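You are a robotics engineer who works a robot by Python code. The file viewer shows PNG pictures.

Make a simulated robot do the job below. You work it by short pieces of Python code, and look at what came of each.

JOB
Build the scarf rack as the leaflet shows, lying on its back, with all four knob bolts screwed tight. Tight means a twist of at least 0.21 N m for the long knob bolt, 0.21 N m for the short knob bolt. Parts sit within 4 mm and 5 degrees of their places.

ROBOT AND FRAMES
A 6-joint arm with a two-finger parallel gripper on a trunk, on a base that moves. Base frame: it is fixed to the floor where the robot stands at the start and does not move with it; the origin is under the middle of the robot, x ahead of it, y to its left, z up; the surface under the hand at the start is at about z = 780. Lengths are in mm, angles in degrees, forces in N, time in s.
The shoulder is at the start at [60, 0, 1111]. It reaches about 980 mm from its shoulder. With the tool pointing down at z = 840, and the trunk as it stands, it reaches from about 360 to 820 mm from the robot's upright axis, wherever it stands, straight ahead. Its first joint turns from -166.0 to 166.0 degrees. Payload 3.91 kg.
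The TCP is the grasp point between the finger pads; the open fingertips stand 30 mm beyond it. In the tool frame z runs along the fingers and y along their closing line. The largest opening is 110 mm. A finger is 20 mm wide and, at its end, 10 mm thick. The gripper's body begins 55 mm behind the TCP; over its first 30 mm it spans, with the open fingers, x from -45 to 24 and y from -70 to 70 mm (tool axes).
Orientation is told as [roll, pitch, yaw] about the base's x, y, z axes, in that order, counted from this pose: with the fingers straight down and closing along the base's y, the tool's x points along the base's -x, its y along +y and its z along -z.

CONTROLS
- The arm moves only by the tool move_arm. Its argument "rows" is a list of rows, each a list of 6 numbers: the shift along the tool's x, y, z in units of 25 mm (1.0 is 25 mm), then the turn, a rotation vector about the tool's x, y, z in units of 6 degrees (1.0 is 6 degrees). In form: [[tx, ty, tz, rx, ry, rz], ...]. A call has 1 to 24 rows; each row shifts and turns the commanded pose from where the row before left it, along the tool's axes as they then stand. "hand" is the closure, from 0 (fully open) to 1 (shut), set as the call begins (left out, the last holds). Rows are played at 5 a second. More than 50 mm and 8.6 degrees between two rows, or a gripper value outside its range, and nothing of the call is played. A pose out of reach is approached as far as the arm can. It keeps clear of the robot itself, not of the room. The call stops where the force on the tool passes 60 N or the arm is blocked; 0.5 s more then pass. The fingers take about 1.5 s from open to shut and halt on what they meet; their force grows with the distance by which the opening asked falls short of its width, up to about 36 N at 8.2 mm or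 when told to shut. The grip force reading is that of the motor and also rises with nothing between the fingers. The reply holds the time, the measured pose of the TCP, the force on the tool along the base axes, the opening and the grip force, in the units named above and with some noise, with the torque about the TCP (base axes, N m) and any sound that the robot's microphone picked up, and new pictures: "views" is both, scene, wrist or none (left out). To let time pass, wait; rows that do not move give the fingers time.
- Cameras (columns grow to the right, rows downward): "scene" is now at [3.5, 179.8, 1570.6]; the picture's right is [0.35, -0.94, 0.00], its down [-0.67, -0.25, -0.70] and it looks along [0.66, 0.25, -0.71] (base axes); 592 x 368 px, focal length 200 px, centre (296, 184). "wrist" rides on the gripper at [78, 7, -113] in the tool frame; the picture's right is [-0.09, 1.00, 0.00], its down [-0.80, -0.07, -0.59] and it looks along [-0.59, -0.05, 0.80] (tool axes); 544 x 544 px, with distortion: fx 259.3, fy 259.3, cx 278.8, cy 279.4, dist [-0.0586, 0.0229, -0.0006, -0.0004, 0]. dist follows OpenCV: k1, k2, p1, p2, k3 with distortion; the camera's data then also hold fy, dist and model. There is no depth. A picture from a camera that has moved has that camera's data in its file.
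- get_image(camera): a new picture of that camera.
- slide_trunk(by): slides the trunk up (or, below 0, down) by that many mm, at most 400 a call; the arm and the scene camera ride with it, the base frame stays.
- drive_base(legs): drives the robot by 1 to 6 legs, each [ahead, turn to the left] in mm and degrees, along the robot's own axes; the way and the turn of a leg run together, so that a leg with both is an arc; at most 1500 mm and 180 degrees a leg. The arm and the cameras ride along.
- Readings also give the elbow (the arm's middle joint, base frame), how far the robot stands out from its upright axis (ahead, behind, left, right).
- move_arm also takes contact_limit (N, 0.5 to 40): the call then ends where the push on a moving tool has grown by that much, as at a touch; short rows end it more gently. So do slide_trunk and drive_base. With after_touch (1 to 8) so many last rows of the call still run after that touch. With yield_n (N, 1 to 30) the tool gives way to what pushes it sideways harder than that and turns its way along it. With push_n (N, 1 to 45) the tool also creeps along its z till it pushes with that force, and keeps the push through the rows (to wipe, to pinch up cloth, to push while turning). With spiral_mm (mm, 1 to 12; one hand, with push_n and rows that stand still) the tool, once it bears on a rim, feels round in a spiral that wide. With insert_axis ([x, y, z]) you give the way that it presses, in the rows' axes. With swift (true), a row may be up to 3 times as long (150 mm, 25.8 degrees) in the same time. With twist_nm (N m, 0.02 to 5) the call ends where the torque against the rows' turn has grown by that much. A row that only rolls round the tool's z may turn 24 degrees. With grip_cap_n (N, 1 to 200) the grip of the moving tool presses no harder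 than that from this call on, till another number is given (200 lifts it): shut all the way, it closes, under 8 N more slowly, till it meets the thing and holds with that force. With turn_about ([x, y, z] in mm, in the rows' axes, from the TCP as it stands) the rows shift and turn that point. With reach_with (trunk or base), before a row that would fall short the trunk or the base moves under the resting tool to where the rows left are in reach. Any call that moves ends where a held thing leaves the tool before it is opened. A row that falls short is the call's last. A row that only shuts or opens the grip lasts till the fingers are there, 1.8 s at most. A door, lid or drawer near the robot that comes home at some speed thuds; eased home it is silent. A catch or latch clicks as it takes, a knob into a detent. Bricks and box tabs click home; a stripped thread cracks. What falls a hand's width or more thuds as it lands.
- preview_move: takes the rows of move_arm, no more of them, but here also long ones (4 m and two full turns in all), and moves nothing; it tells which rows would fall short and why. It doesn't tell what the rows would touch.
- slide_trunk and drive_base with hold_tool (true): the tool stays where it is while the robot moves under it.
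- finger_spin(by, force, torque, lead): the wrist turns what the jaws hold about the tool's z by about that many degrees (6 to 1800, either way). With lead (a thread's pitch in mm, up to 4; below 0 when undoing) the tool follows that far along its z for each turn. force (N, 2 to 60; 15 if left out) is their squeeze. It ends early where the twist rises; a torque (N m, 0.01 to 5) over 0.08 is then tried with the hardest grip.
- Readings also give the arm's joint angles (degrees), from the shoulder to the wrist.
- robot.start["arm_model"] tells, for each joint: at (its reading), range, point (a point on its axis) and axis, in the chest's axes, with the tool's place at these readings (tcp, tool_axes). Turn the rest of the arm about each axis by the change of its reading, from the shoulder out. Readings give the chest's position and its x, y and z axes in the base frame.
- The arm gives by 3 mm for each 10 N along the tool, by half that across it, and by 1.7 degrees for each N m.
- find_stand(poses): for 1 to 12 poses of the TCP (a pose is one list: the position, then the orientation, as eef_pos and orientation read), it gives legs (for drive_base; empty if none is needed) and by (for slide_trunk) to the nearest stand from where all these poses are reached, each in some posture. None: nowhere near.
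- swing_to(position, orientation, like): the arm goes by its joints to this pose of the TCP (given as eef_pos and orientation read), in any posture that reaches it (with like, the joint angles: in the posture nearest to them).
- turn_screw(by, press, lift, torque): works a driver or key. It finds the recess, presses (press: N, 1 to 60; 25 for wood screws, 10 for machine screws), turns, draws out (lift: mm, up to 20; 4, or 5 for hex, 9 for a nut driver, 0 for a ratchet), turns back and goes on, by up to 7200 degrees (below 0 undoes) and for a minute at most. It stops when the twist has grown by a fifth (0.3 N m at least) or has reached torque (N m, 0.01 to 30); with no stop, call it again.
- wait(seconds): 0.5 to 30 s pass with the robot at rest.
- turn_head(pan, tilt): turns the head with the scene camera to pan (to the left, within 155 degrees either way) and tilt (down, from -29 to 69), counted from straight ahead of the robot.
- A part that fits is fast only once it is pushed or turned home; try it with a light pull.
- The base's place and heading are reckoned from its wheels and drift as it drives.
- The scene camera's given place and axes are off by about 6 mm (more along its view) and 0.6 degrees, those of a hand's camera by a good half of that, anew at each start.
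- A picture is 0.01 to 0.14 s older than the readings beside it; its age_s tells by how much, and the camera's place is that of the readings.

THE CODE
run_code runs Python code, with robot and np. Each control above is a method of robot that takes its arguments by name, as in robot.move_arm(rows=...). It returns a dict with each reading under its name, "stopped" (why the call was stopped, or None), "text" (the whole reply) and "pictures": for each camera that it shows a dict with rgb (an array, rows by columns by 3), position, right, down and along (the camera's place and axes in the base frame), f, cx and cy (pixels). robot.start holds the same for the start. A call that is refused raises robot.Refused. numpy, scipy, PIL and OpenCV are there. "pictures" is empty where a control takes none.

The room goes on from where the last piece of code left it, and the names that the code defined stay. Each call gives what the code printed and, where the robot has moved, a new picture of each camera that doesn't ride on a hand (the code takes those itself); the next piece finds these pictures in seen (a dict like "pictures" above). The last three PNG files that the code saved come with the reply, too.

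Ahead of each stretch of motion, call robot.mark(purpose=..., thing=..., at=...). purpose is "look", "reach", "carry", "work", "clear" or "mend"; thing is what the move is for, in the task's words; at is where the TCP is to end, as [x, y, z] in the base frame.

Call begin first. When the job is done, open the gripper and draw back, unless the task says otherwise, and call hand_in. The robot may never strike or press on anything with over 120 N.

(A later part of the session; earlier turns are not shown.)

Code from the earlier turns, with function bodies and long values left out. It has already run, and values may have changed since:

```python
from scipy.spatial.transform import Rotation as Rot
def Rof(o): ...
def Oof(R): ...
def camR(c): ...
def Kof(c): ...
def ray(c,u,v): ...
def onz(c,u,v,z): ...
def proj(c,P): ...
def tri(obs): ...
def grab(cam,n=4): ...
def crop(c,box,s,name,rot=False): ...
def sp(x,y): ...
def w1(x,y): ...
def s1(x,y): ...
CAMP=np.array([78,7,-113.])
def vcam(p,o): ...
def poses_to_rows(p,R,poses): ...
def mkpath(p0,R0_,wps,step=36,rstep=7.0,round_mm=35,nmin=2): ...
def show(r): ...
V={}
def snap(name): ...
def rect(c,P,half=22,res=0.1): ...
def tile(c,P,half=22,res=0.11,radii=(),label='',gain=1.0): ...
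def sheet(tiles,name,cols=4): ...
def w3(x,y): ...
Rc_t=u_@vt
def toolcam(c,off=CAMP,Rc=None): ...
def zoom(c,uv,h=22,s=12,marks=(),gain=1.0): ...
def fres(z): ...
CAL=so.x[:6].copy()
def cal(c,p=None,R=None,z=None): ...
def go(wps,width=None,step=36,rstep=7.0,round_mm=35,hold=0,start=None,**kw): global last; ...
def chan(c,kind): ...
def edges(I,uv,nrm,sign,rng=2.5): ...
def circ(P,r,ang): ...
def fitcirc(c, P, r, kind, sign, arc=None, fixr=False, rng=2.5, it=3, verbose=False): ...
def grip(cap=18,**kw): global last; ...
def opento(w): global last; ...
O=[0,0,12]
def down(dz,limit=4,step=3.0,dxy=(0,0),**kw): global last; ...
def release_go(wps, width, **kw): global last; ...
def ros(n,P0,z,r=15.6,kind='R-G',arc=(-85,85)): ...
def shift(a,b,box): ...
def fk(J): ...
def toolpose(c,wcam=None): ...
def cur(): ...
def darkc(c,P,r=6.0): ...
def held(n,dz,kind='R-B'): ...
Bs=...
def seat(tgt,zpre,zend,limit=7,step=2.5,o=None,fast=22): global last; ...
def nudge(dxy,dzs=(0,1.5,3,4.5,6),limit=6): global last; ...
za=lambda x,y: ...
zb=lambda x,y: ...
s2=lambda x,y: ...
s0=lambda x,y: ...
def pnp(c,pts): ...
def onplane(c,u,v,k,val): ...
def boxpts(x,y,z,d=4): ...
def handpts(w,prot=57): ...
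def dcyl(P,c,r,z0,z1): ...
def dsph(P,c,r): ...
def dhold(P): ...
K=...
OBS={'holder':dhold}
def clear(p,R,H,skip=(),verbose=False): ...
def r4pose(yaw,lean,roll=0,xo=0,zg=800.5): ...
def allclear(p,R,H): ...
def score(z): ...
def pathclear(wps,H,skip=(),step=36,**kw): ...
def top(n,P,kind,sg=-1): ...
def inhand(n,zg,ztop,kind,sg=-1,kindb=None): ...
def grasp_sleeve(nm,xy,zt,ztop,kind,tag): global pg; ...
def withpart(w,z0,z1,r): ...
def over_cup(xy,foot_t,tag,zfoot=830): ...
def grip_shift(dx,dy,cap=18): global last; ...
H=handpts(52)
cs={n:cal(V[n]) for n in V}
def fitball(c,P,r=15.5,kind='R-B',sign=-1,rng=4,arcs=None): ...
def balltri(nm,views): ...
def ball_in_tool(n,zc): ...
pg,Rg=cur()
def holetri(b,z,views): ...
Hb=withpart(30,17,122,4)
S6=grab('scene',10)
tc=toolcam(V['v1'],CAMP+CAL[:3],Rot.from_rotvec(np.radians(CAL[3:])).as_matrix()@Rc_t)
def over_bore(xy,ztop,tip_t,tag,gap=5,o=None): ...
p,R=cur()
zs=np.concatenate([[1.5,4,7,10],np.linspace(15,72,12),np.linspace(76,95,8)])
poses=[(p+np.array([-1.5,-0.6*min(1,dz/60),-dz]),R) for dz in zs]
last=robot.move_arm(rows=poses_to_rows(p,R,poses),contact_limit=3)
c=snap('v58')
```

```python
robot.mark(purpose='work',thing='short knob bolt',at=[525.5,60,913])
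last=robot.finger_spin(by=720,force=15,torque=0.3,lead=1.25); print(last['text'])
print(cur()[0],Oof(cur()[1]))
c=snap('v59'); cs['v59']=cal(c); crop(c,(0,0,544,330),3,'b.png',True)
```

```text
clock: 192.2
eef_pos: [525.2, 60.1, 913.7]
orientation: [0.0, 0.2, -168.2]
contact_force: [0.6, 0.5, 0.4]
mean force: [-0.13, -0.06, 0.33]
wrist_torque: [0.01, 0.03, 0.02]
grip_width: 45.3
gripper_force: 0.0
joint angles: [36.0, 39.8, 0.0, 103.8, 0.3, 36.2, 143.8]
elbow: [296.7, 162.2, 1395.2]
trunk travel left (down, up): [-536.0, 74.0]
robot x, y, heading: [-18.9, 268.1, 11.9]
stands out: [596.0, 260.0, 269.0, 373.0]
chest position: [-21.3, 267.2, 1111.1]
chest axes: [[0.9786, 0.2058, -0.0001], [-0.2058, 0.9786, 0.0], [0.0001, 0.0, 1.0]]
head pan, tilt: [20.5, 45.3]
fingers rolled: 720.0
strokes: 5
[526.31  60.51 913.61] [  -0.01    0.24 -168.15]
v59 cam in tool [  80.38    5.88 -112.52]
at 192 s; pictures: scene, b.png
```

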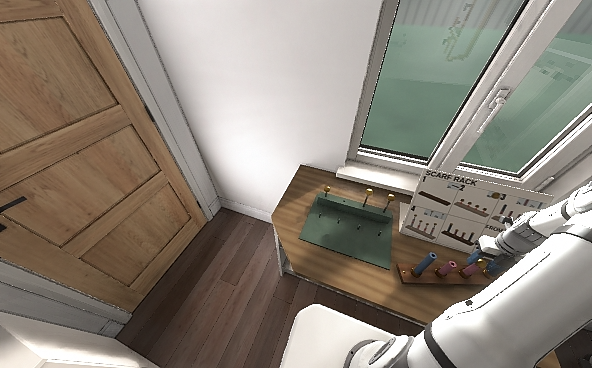

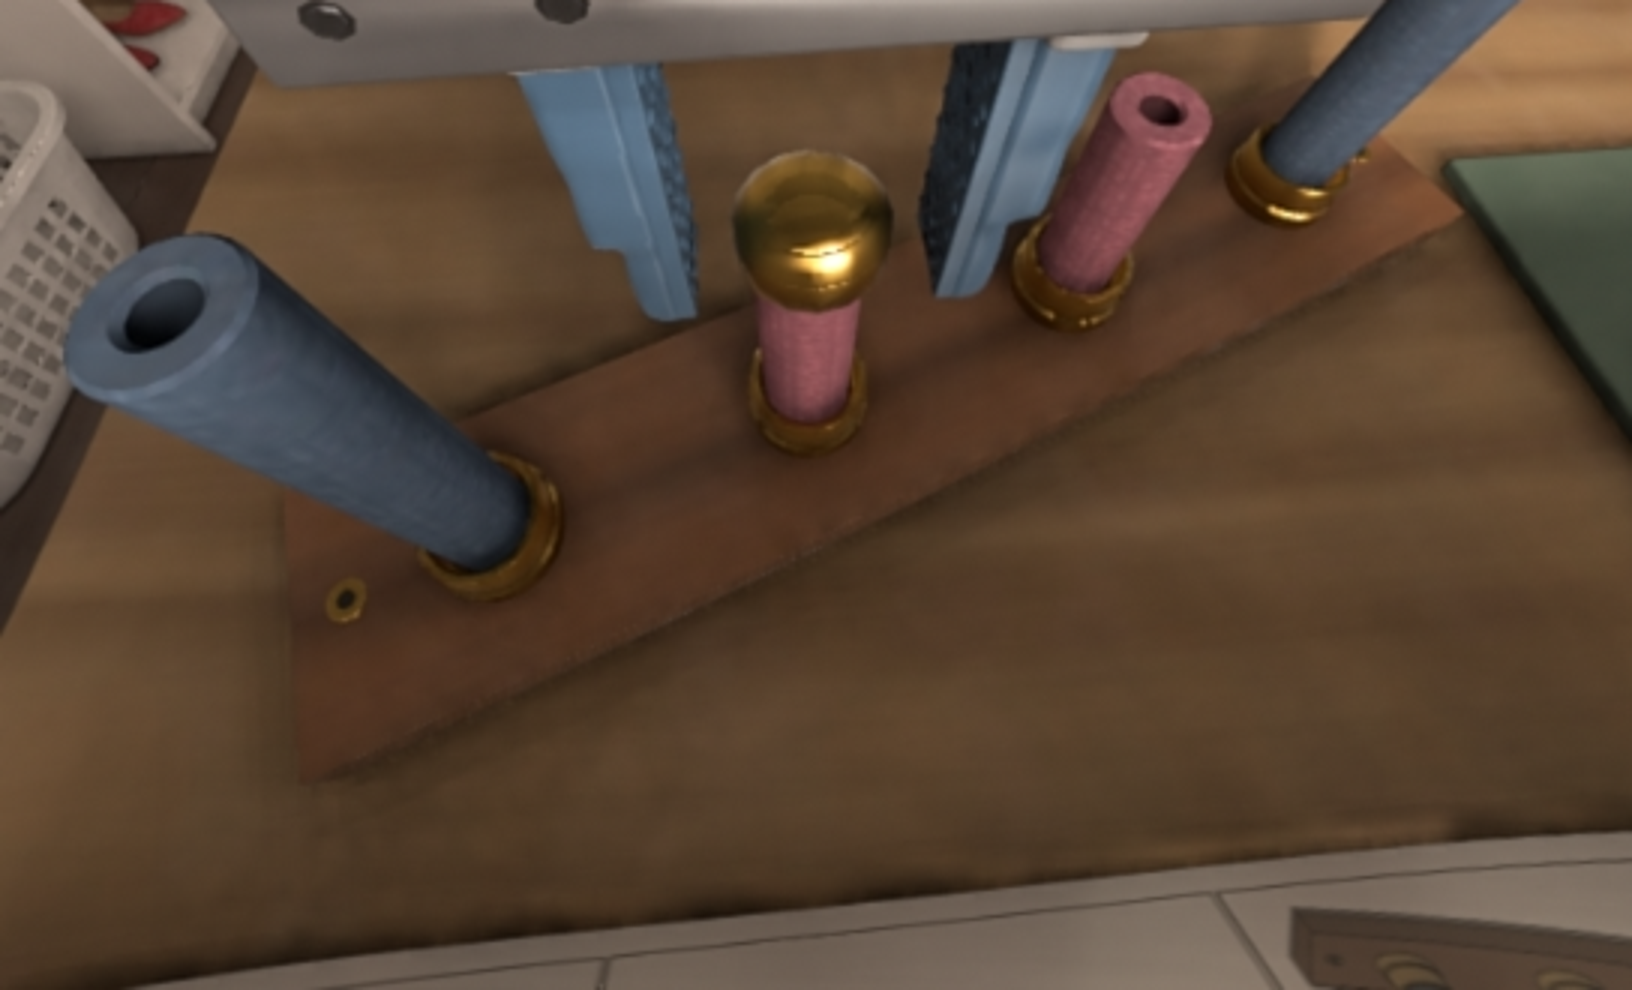

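```python
def ballw(n,P,kind='G-B'):
    uv,al,sd=fitball(cs[n],np.array(P),14.6,kind=kind,sign=0); return uv,al,sd
for n,z in (('v58',899),('v59',896.4)):
    p,R=toolpose(V[n]); uv,al,sd=ballw(n,[p[0],p[1],z]); print(n,uv,sd,R.T@(onz(cs[n],*uv,z)-p))
for n in ('v41','v59'):
    for P0 in ([412.6,248.3,800],[593.6,-52.3,800]):
        uv=proj(cs[n],P0)[0]
        if 5<uv[0]<540 and 5<uv[1]<290: print(n,fitcirc(cs[n],P0,2.3,'R-B',1,None,rng=2)[:3])
last=robot.finger_spin(by=1440,force=15,torque=0.3,lead=1.25); print(last['text'])
print(cur()[0],Oof(cur()[1]))
c=snap('v60'); cs['v60']=cal(c); crop(c,(0,0,544,330),3,'b.png',True)
```

```text
v58 [272.33 252.2 ] 0.3929601954171692 [ 0.3  -0.05 17.11]
v59 [273.09 251.95] 0.295539501593907 [ 0.36  0.4  17.21]
v41 (array([412.41, 248.65, 800.  ]), np.float64(2.104305193481694), np.float64(0.015093577991204652))
v41 (array([594.36, -53.52, 800.  ]), np.float64(2.2205428479545017), np.float64(0.15308038075357566))
v59 (array([411.69, 248.53, 800.  ]), np.float64(3.582542082697235), np.float64(0.6239315712218674))
v59 (array([594.28, -51.44, 800.  ]), np.float64(2.048668930928743), np.float64(0.04854304650367543))
clock: 264.8
eef_pos: [527.3, 60.1, 909.6]
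orientation: [-0.1, -0.6, 17.4]
contact_force: [0.5, 0.6, -0.4]
mean force: [-0.08, -0.03, 0.24]
wrist_torque: [-0.02, -0.01, -0.01]
grip_width: 45.9
gripper_force: 0.1
joint angles: [36.1, 40.2, 0.0, 104.0, 0.5, 35.4, -42.1]
elbow: [299.5, 162.6, 1392.4]
trunk travel left (down, up): [-536.0, 74.0]
robot x, y, heading: [-18.9, 268.1, 11.9]
stands out: [552.0, 260.0, 269.0, 373.0]
chest position: [-21.3, 267.2, 1111.1]
chest axes: [[0.9786, 0.2058, -0.0001], [-0.2058, 0.9786, 0.0], [0.0001, 0.0, 1.0]]
head pan, tilt: [20.5, 45.3]
fingers rolled: 773.0
strokes: 8
stopped: the twist at the wrist rose to the torque asked for
[526.12  59.7  909.37] [-0.05 -0.52 17.45]
v60 cam in tool [  80.01    6.59 -112.96]
at 265 s; pictures: scene, b.png
```

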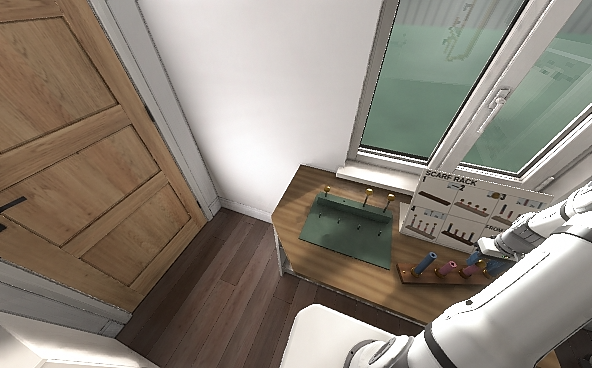

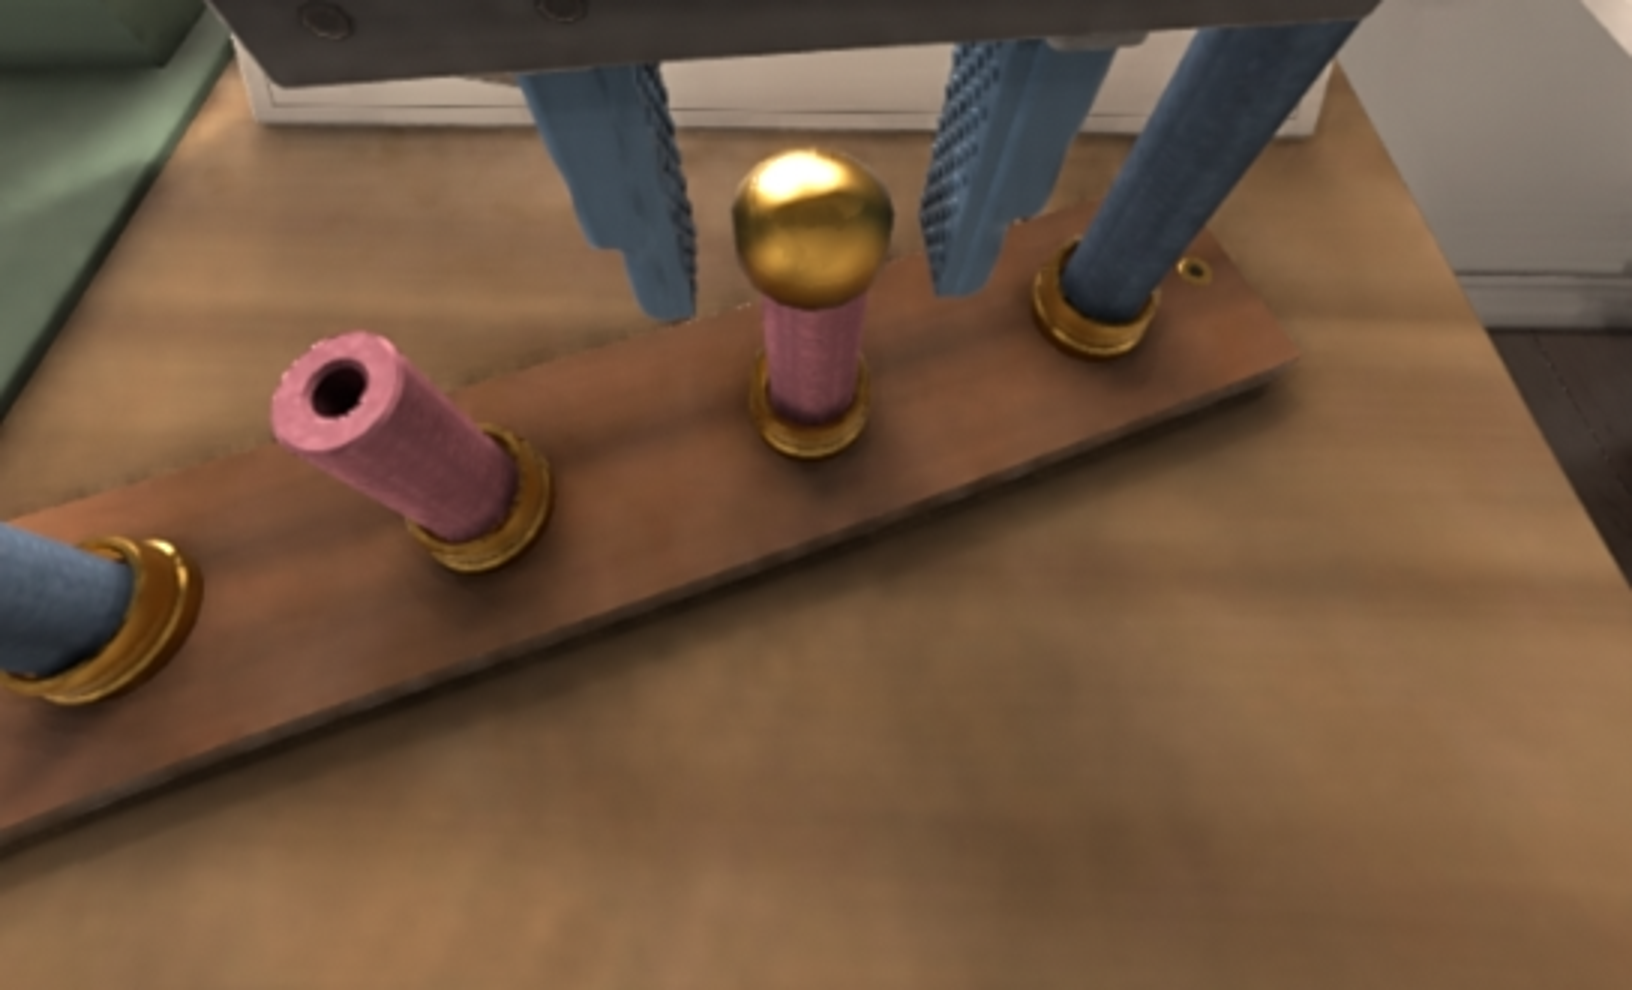

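```python
P0=onz(cs['v60'],*w3(1193,270),800); print(P0,fitcirc(cs['v60'],P0,2.3,'R-B',1,None,rng=2)[:3])
print('corner',onz(cs['v60'],*w3(1299,354),800),'was 570.2,-81.3')
print('b2 top',darkc(cs['v60'],[479.4,135.4,885.5],7.5))
p,R=toolpose(V['v60']); uv,al,sd=ballw('v60',[p[0],p[1],892.5]); print(uv,sd,[R.T@(onz(cs['v60'],*uv,z)-p) for z in (892,894)])
S7=grab('scene',10); crop(S7,(395,220,535,300),10,'a.png')
```

```text
[593.28 -52.76 800.  ] (array([593.21, -53.46, 800.  ]), np.float64(1.9882072045882377), np.float64(0.09770897580310706))
corner [570.46 -82.41 800.  ] was 570.2,-81.3
b2 top [479.11 136.75 885.5 ]
[270.82 252.51] 0.43018347708902754 [array([ 0.01, -0.95, 17.37]), array([ 1.19, -0.79, 15.36])]
at 265 s; pictures: a.png
```

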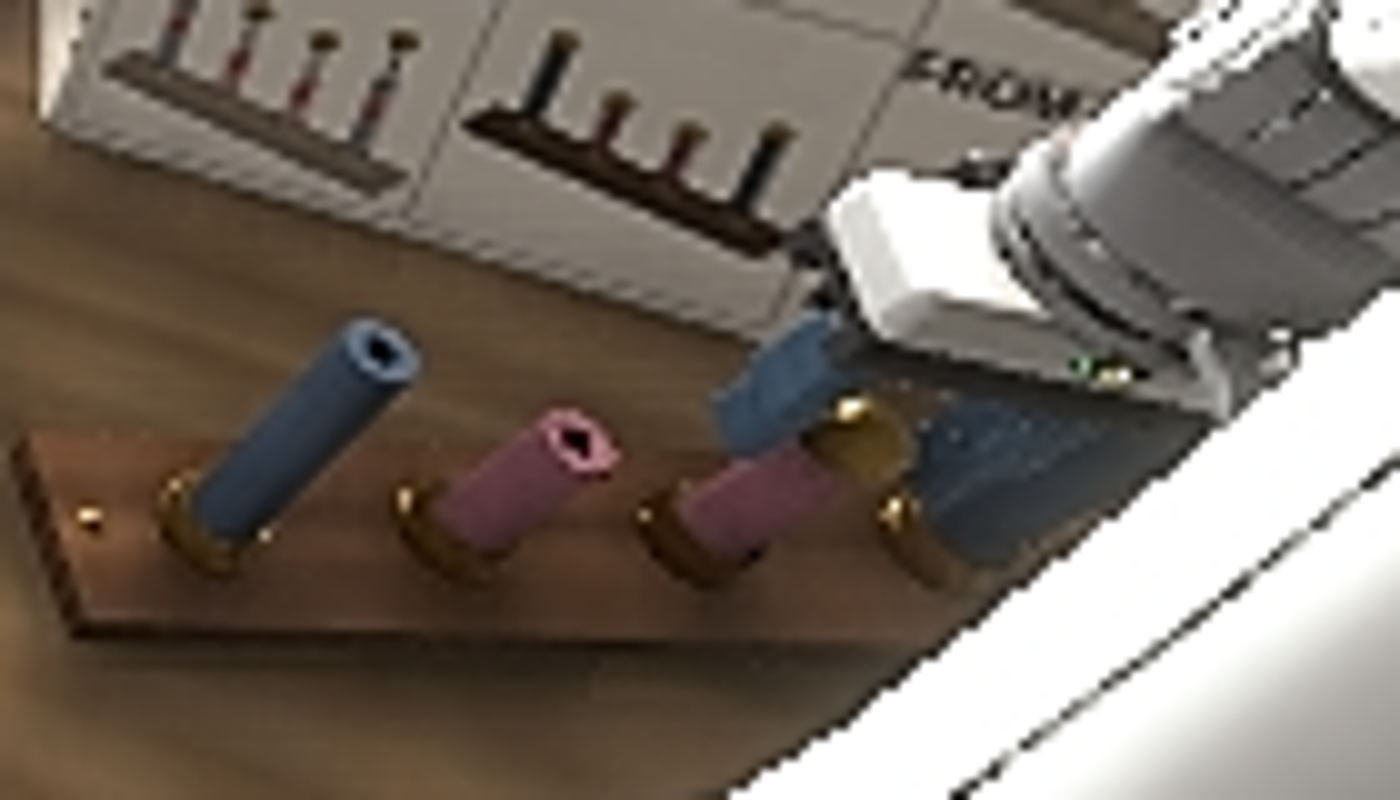

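```python
p,R=cur()
OBS['b3']=(lambda P,k=Bs['b3']:np.minimum(dcyl(P,k,11.7,800,887),dsph(P,np.array([k[0],k[1],893]),15)))
robot.mark(purpose='clear',thing='short knob bolt',at=[float(p[0]),float(p[1]),965])
go([([p[0],p[1],965],[0,0,15])],width=52,step=28)
c=snap('v61'); crop(c,(0,0,544,330),3,'a.png',True)
P=K['k1']; robot.mark(purpose='reach',thing='short knob bolt',at=[float(P[0]),float(P[1]),902])
wps=[([526,150,1000],O),([535,560,1000],O),([P[0],P[1],960],O)]
pc=pathclear(wps,H,step=42); print(pc); assert min(pc)>18
go(wps,step=42)
c=snap('v62'); crop(c,(0,0,544,330),3,'b.png',True)
cs={n:cal(V[n]) for n in V}
uv,al,sd=fitball(cs['v62'],K['k1'],14.6); print(onz(cs['v62'],*uv,886.5),sd)
```

```text
t 265.7 pos [524.5, 62.2, 965.4] ori [-0.3, -0.2, 15.0] F [0.7, 0.1, -0.1] T [-0.03, -0.03, 0.02] w 51.6 gf 0.0 stop None J [35.9, 34.3, 0.0, 103.8, 0.1, 41.4, -39.1]
    ["joints allow a turn about the tool's z of: [210.0, -130.0]"]
   at [524.32  61.62 965.16] [-0.29 -0.36 14.96] err [-1.8   1.91  0.16]
v61 cam in tool [  79.29    6.48 -112.61]
[34.0, 51.0, 74.0, 74.0, 85.0, 92.0, 86.0, 77.0, 67.0, 59.0, 51.0, 47.0, 60.0, 53.0, 36.0, 36.0]
t 269.3 pos [570.9, 658.7, 960.6] ori [0.1, 0.5, 12.0] F [-0.3, 0.1, 0.4] T [0.02, 0.01, 0.0] w 51.6 gf 0.0 stop None J [-23.5, 49.4, 0.0, 75.0, 0.3, 56.0, 23.2]
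    ["joints allow a turn about the tool's z of: [150.0, -190.0]"]
   at [569.42 658.13 960.  ] [ 0.08  0.51 12.03] err [ 2.62 -2.07 -0.  ]
v62 cam in tool [  80.82    7.45 -112.49]
[566.26 659.52 886.5 ] 0.26787549372644764
at 269 s; pictures: scene, a.png, b.png
```

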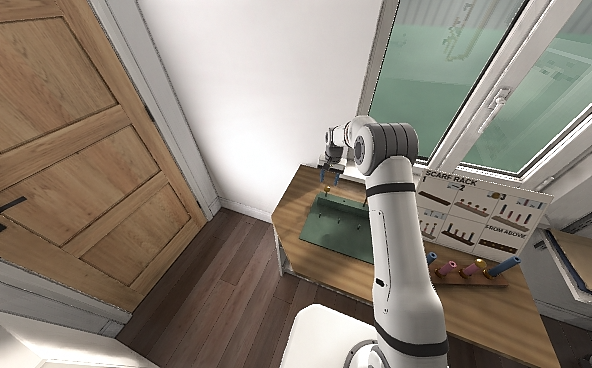

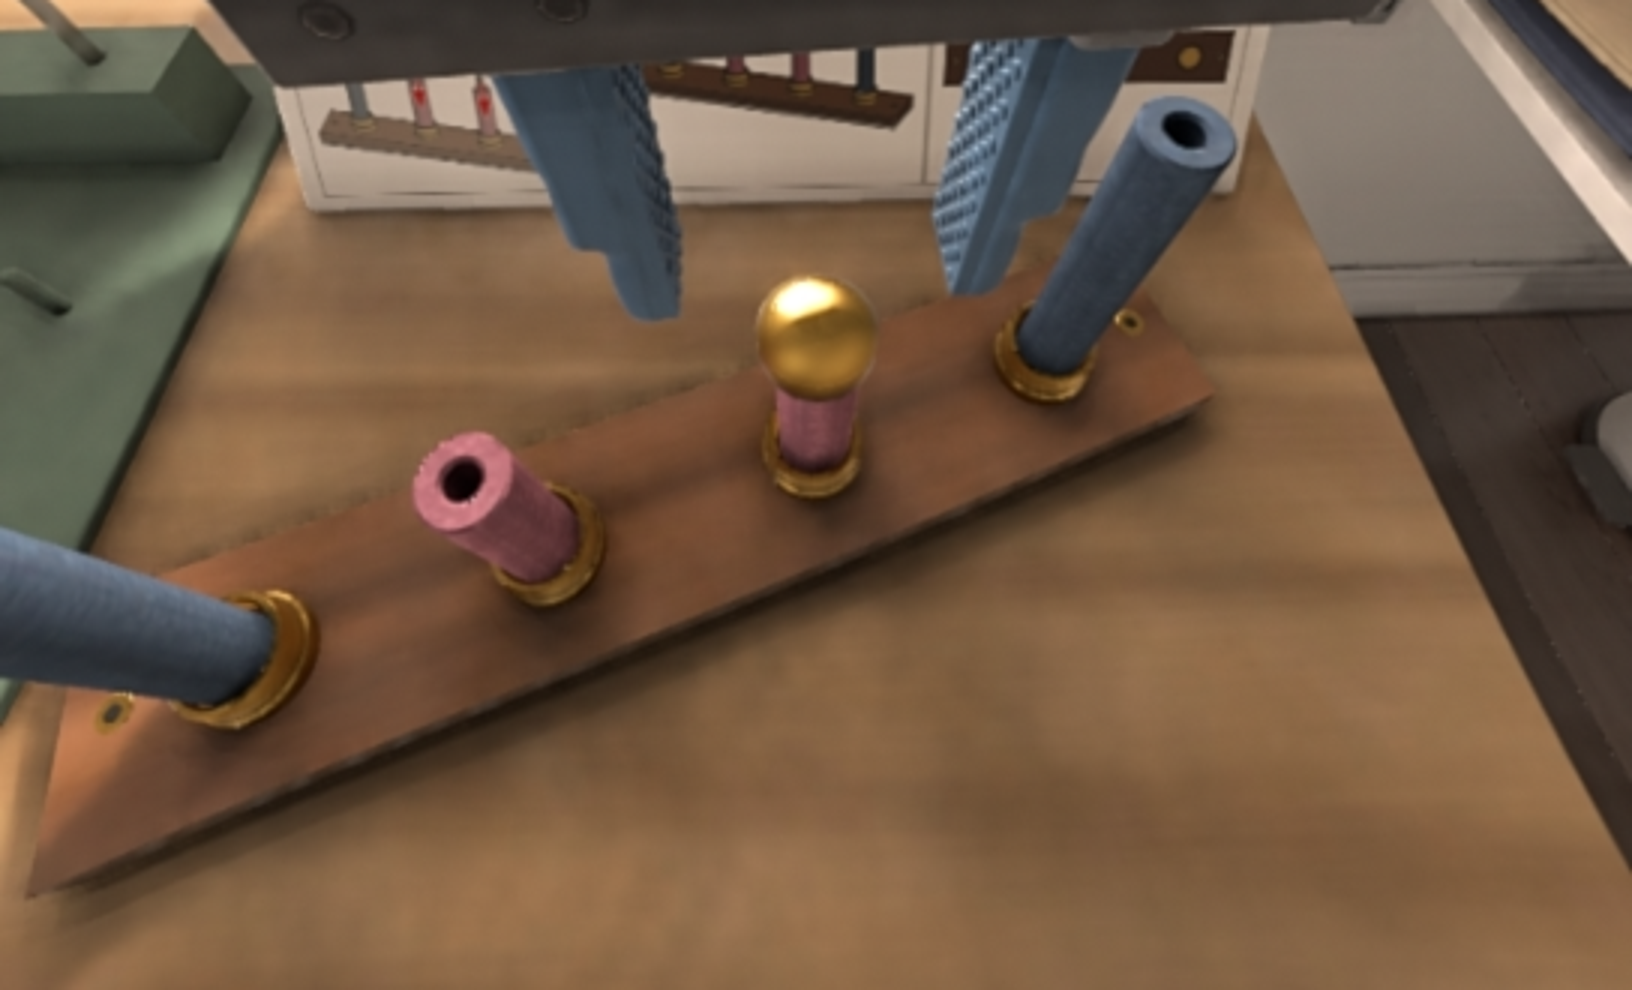

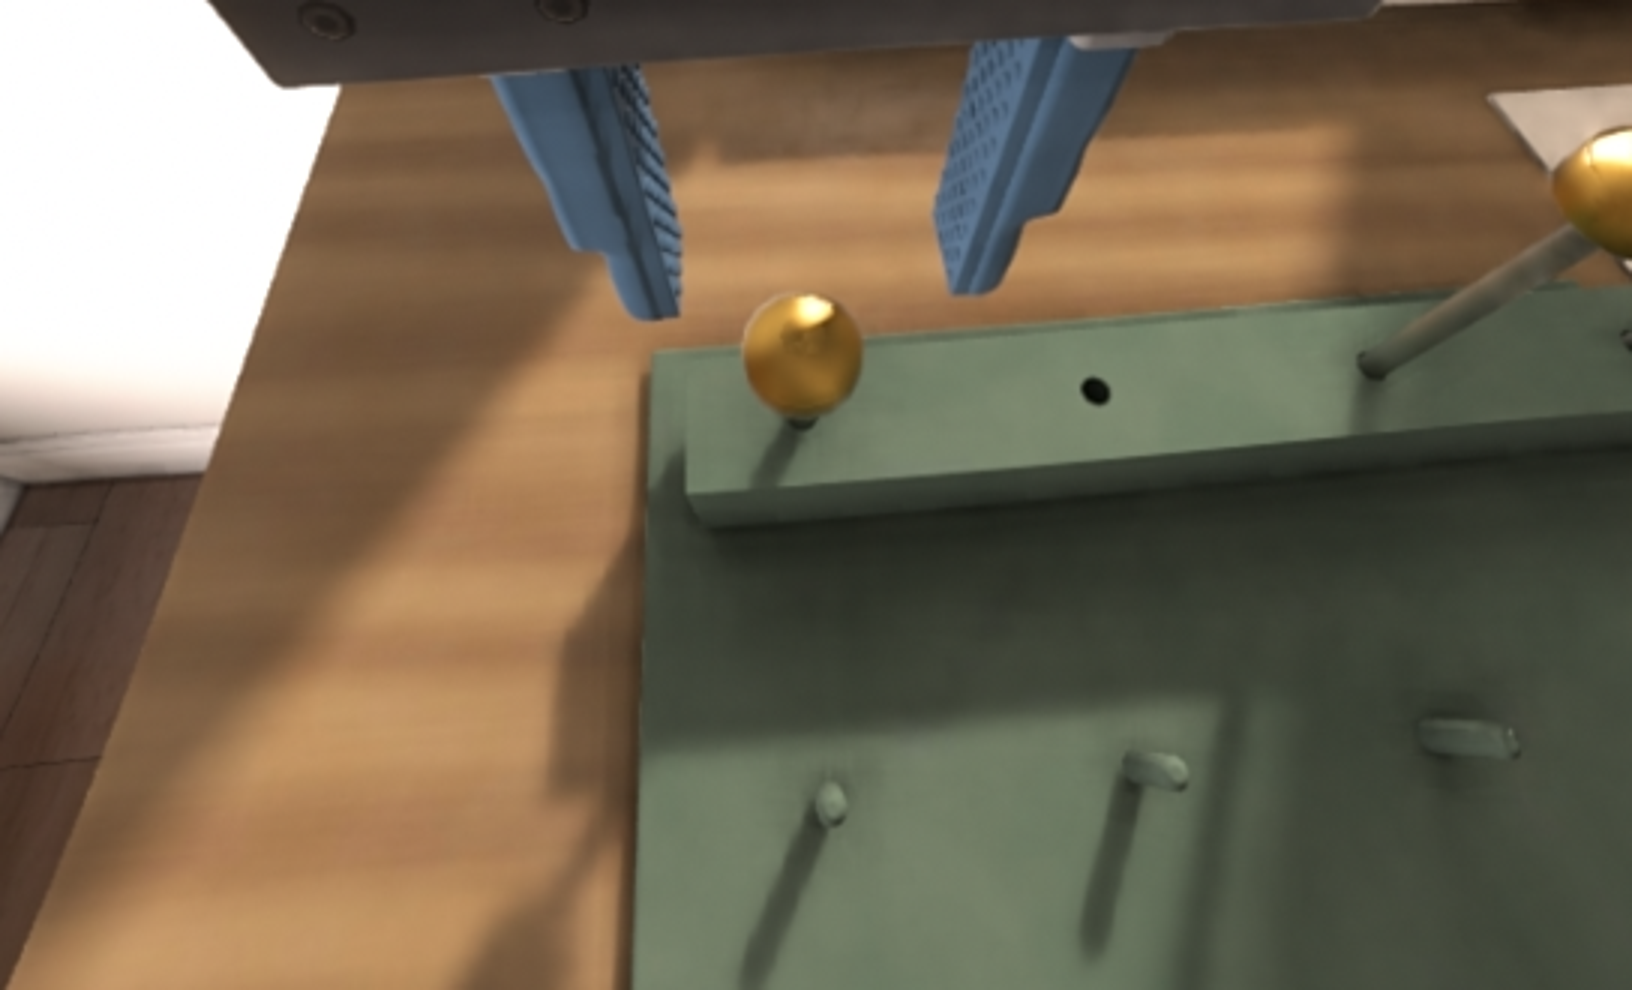

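```python
def grasp_knob(xy,zc,tag,dz=16.5):
    global pg
    go([([xy[0],xy[1],zc+dz],O)],step=20)
    c=snap(tag+'a'); cs[tag+'a']=cal(c); o=ball_in_tool(tag+'a',zc); print(o); off=o[0]
    assert abs(off[1])<4 and abs(off[0])<4 and o[2]<0.45
    if abs(off[1])>0.9 or abs(off[0])>1.2: grip_shift(off[0]*0.7,off[1]*0.8,24)
    else: grip(24)
    c=snap(tag+'b'); cs[tag+'b']=cal(c); pg,Rg=cur(); print('zg',pg, ball_in_tool(tag+'b',zc))
    assert 26<last['grip_width']<32 and last['gripper_force']>15
grasp_knob((566.7,659.9),886.5,'v63')
del OBS['k1']
B=np.array([479.3,136.3]); robot.mark(purpose='carry',thing='short knob bolt',at=[479.3,136.3,916])
wps=[([pg[0],pg[1],985],O),([535,590,1030],O),([505,250,1040],O),([B[0],B[1],1040],O)]
pc=pathclear(wps,Hb,step=34,round_mm=22,skip=('holder',)); print(pc); assert min(pc)>18
go(wps,step=34,round_mm=22)
c=snap('v64'); cs['v64']=cal(c); crop(c,(0,0,544,330),3,'b.png',True)
sheet([zoom(V[n],(274,228),h=60,s=6,gain=1.4)[::-1,::-1] for n in ('v63b','v64')],'a.png',2)
sheet([zoom(V[n],(274,196),h=20,s=16,gain=1.2)[::-1,::-1] for n in ('v56','v64')],'c.png',2)
print(darkc(cs['v64'],[*B,885.5],5.5), toolpose(V['v64'])[0])
```

```text
t 270.6 pos [566.0, 658.7, 905.6] ori [0.3, 0.0, 12.0] F [0.0, 0.3, 0.6] T [-0.03, -0.02, 0.01] w 51.6 gf 0.1 stop None J [-23.8, 53.3, 0.0, 76.8, 0.4, 49.7, 23.4]
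    ["joints allow a turn about the tool's z of: [140.0, -190.0]"]
   at [565.43 659.1  905.23] [ 0.38 -0.01 11.98] err [-1.27 -0.8   2.23]
v63a cam in tool [  79.17    7.6  -112.26]
(array([-0.93,  0.49, 18.73]), np.float64(14.41), np.float64(0.23))
t 271.9 pos [568.3, 658.1, 904.5] ori [0.3, 0.1, 12.0] F [0.0, 0.0, 0.2] T [-0.01, 0.0, 0.04] w 29.1 gf 21.2 stop None J [-23.8, 53.5, 0.0, 76.5, 0.4, 49.9, 23.4]
    ['mean force: [-0.22, 0.01, -0.11]', "joints allow a turn about the tool's z of: [140.0, -190.0]"]
v63b cam in tool [  80.02    8.87 -112.62]
zg [566.62 659.25 904.44] (array([-0.45,  0.88, 17.95]), np.float64(14.35), np.float64(0.29))
[112.0, 125.0, 131.0, 120.0, 106.0, 94.0, 75.0, 60.0, 58.0, 69.0, 84.0, 86.0, 99.0, 110.0, 84.0, 62.0, 48.0, 44.0, 31.0, 31.0]
t 276.4 pos [479.0, 139.4, 1041.9] ori [-0.2, -0.1, 12.0] F [-0.3, -0.1, -1.9] T [0.0, -0.02, 0.01] w 29.1 gf 20.5 stop None J [29.4, 19.5, 0.0, 114.4, -0.2, 46.0, -29.5]
    ["joints allow a turn about the tool's z of: [200.0, -140.0]"]
   at [ 477.87  139.16 1041.74] [-0.18 -0.03 12.04] err [-1.43  2.86  1.74]
v64 cam in tool [  80.      7.55 -113.87]
[479.15 135.95 885.5 ] [ 477.87  139.16 1041.74]
at 276 s; pictures: scene, b.png, a.png, c.png
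```

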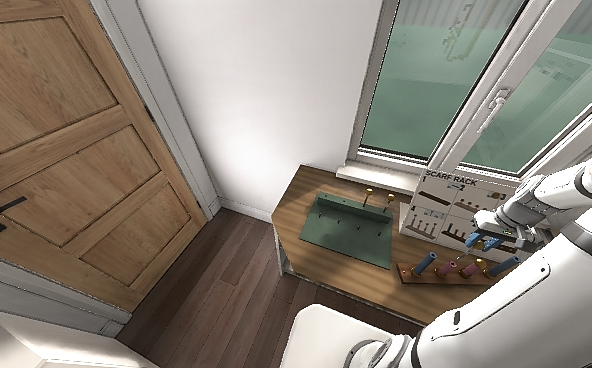

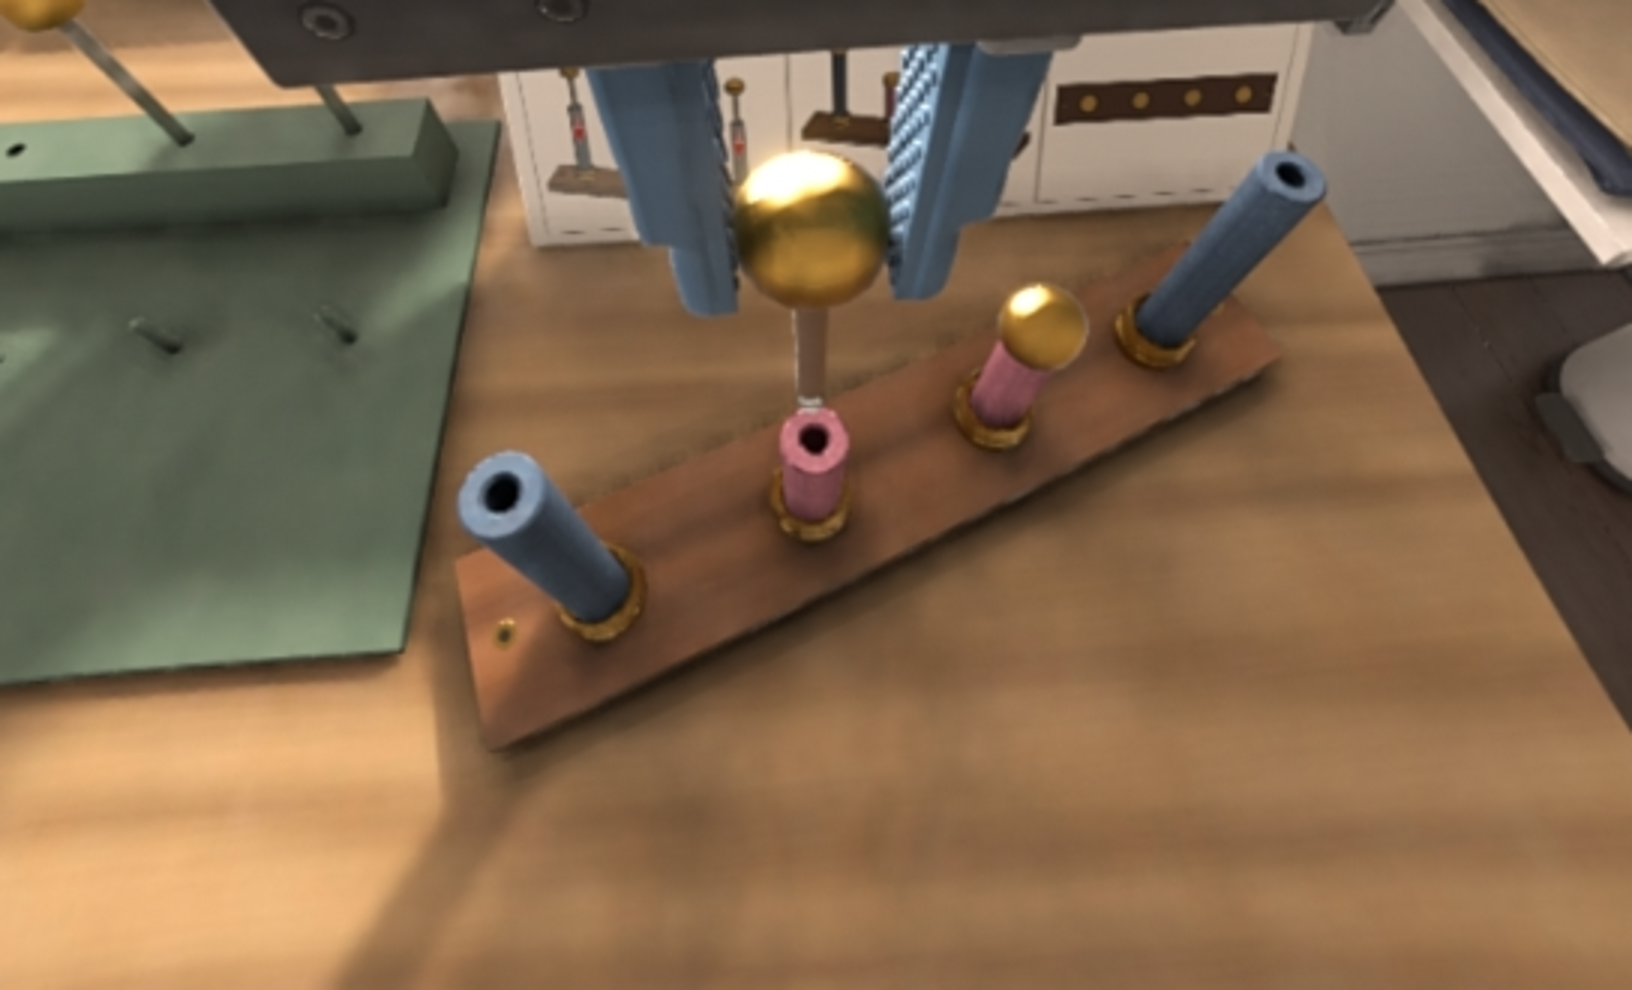

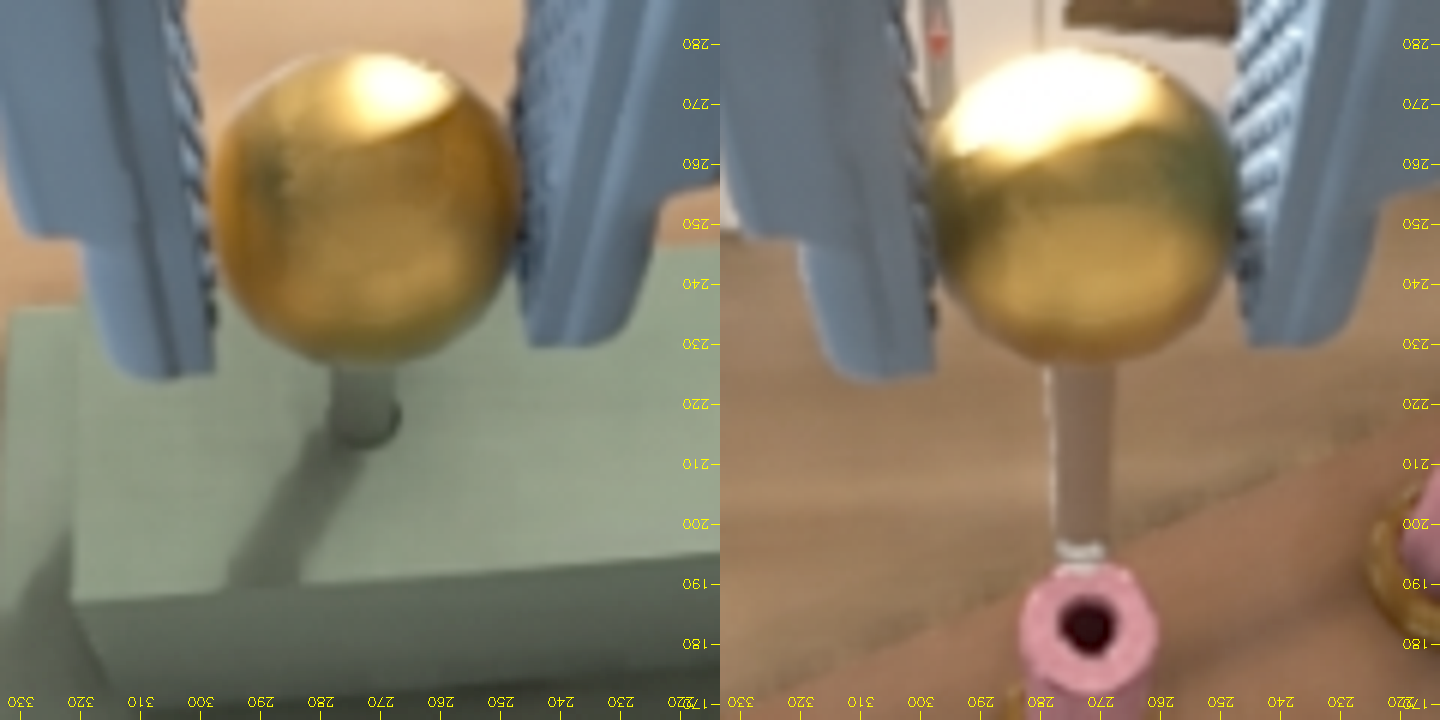

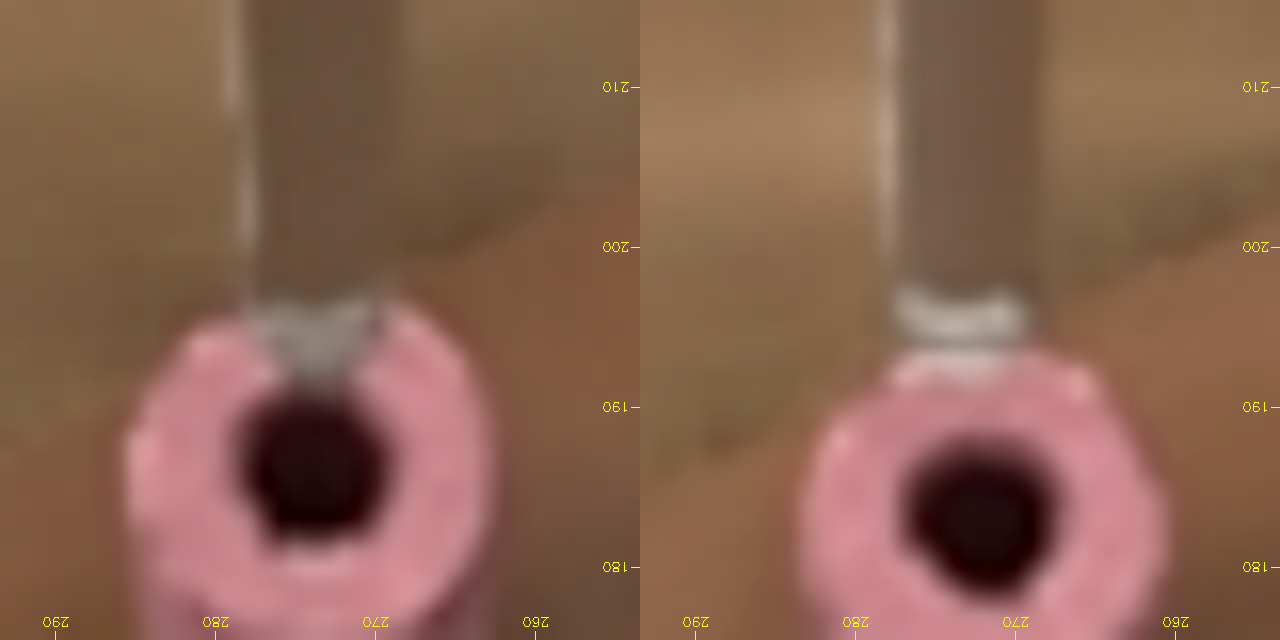

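```python
over_bore((479.2,136.0),887,np.array([-0.2,-0.8,119.5]),'v65')
```

```text
t 277.5 pos [478.9, 135.4, 1010.5] ori [-0.2, 0.0, 12.0] F [-0.2, 0.3, -1.5] T [0.01, 0.0, 0.03] w 29.1 gf 20.3 stop None J [29.8, 22.6, 0.0, 115.5, -0.2, 41.8, -29.8]
    ["joints allow a turn about the tool's z of: [200.0, -140.0]"]
   at [ 478.7   135.71 1010.46] [-0.16  0.01 12.  ] err [-0.13 -1.03 -1.04]
v65 cam in tool [  77.85    8.49 -112.53]
tip [479.11 134.64 890.96]
at 278 s; pictures: scene, a.png
```

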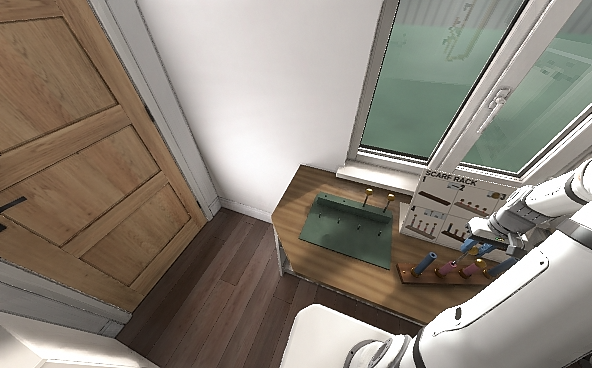

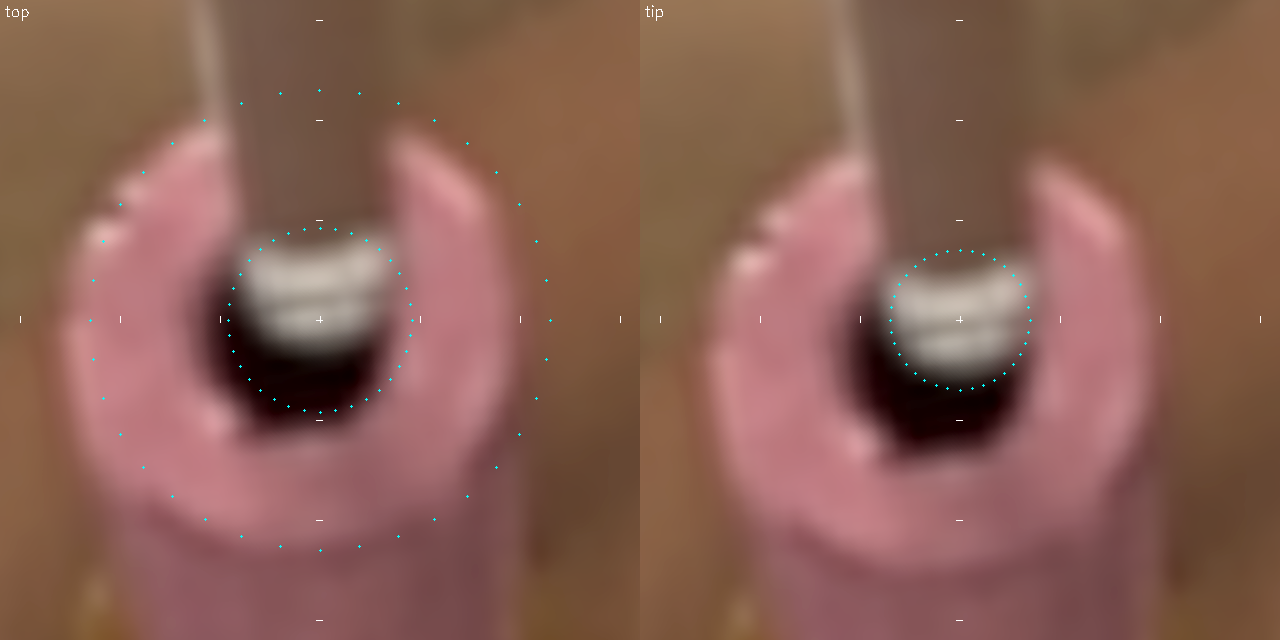

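```python
def feed(dxy,dxy2,total,limit=3):
    global last
    p,R=cur()
    zs=np.concatenate([[1.5,4,7,10],np.linspace(10,total-22,14)[1:],np.linspace(total-19,total,7)])
    poses=[(p+np.array([dxy[0]+dxy2[0]*min(1,dz/(total-30)),dxy[1]+dxy2[1]*min(1,dz/(total-30)),-dz]),R) for dz in zs]
    last=robot.move_arm(rows=poses_to_rows(p,R,poses),contact_limit=limit); show(last); print(cur()[0],Oof(cur()[1]))
feed((-0.8,1.4),(0,-0.5),98)
c=snap('v66'); cs['v66']=cal(c); print('rise over grasp',cur()[0][2]-pg[2],'(first: 12.4)')
sheet([zoom(V[n],(274,232),h=58,s=6,gain=1.4)[::-1,::-1] for n in ('v65','v66')],'a.png',2)
```

```text
t 282.6 pos [479.4, 137.5, 920.0] ori [-0.2, -0.1, 12.0] F [-0.4, -0.2, -0.1] T [-0.01, 0.01, -0.01] w 29.1 gf 21.1 stop stopped in row 23: the force on the tool changed by as much as was asked; the commanded pose now lies on the row's line, as far along as the tool got J [29.6, 32.6, 0.0, 117.7, -0.2, 29.5, -29.5]
    ["joints allow a turn about the tool's z of: [200.0, -140.0]", "stopped in row 23: the force on the tool changed by as much as was asked; the commanded pose now lies on the row's line, as far along as the tool got"]
[479.02 137.22 920.3 ] [-0.16 -0.06 11.97]
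v66 cam in tool [  78.75    7.18 -114.26]
rise over grasp 15.855829715882578 (first: 12.4)
at 283 s; pictures: scene, a.png
```

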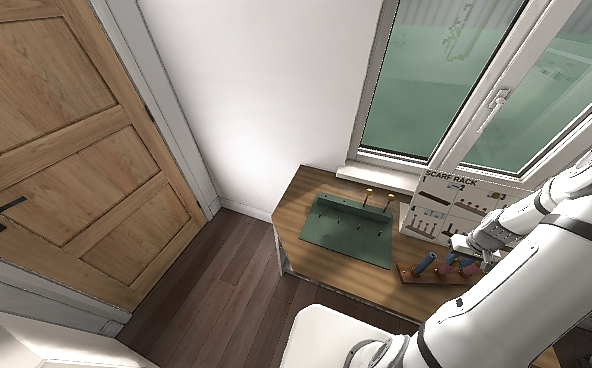

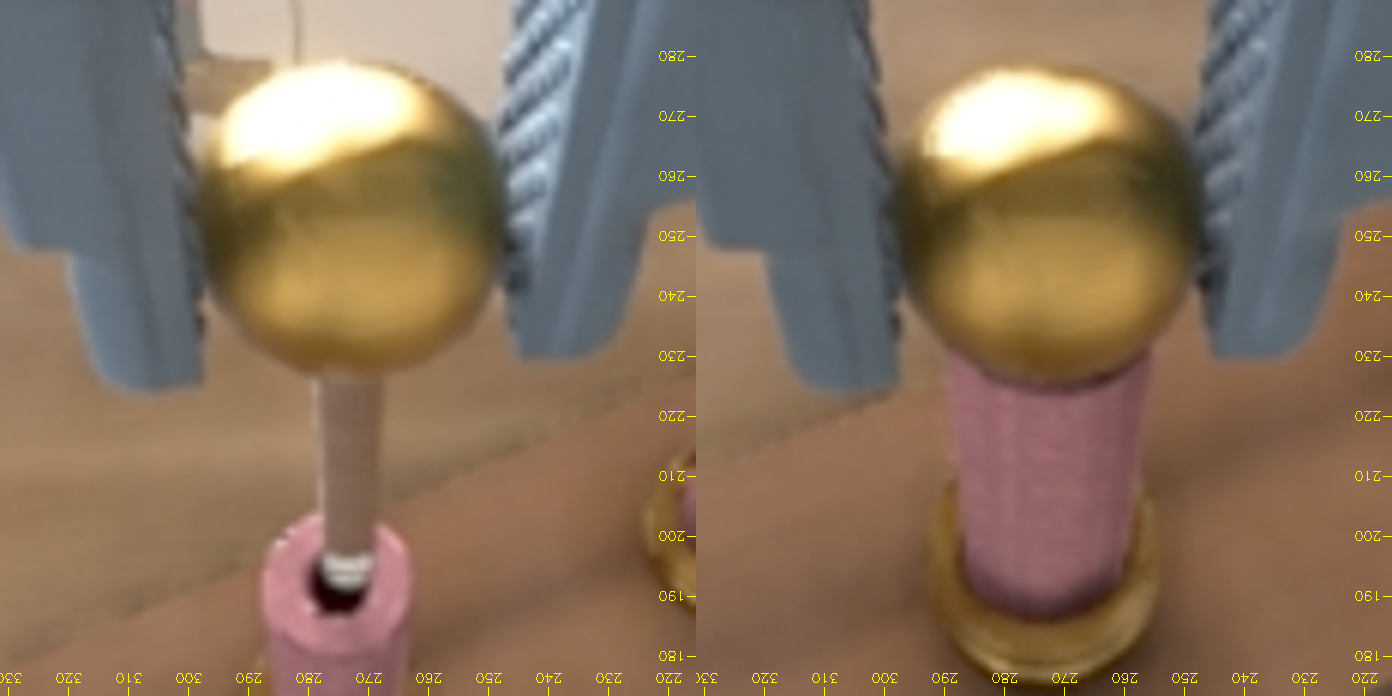

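```python
robot.mark(purpose='work',thing='short knob bolt',at=[479.1,136.6,916])
last=robot.move_arm(rows=[[0]*6]*5,push_n=6); show(last); print(cur()[0],Oof(cur()[1]))
c=snap('v67'); cs['v67']=cal(c)
sheet([zoom(V[n],(274,232),h=58,s=6,gain=1.4)[::-1,::-1] for n in ('v58','v67')],'a.png',2)
```

```text
t 283.8 pos [478.0, 138.4, 919.2] ori [-0.1, 0.0, 12.0] F [-1.3, -0.2, 5.1] T [0.03, 0.05, -0.01] w 29.1 gf 21.0 stop None J [29.6, 33.0, 0.0, 117.6, -0.2, 29.3, -29.6]
    ['mean force: [-0.09, 0.21, 1.72]', "joints allow a turn about the tool's z of: [200.0, -140.0]"]
[478.75 137.15 917.55] [-0.14 -0.02 11.99]
v67 cam in tool [  78.15    5.38 -110.41]
at 284 s; pictures: scene, a.png
```

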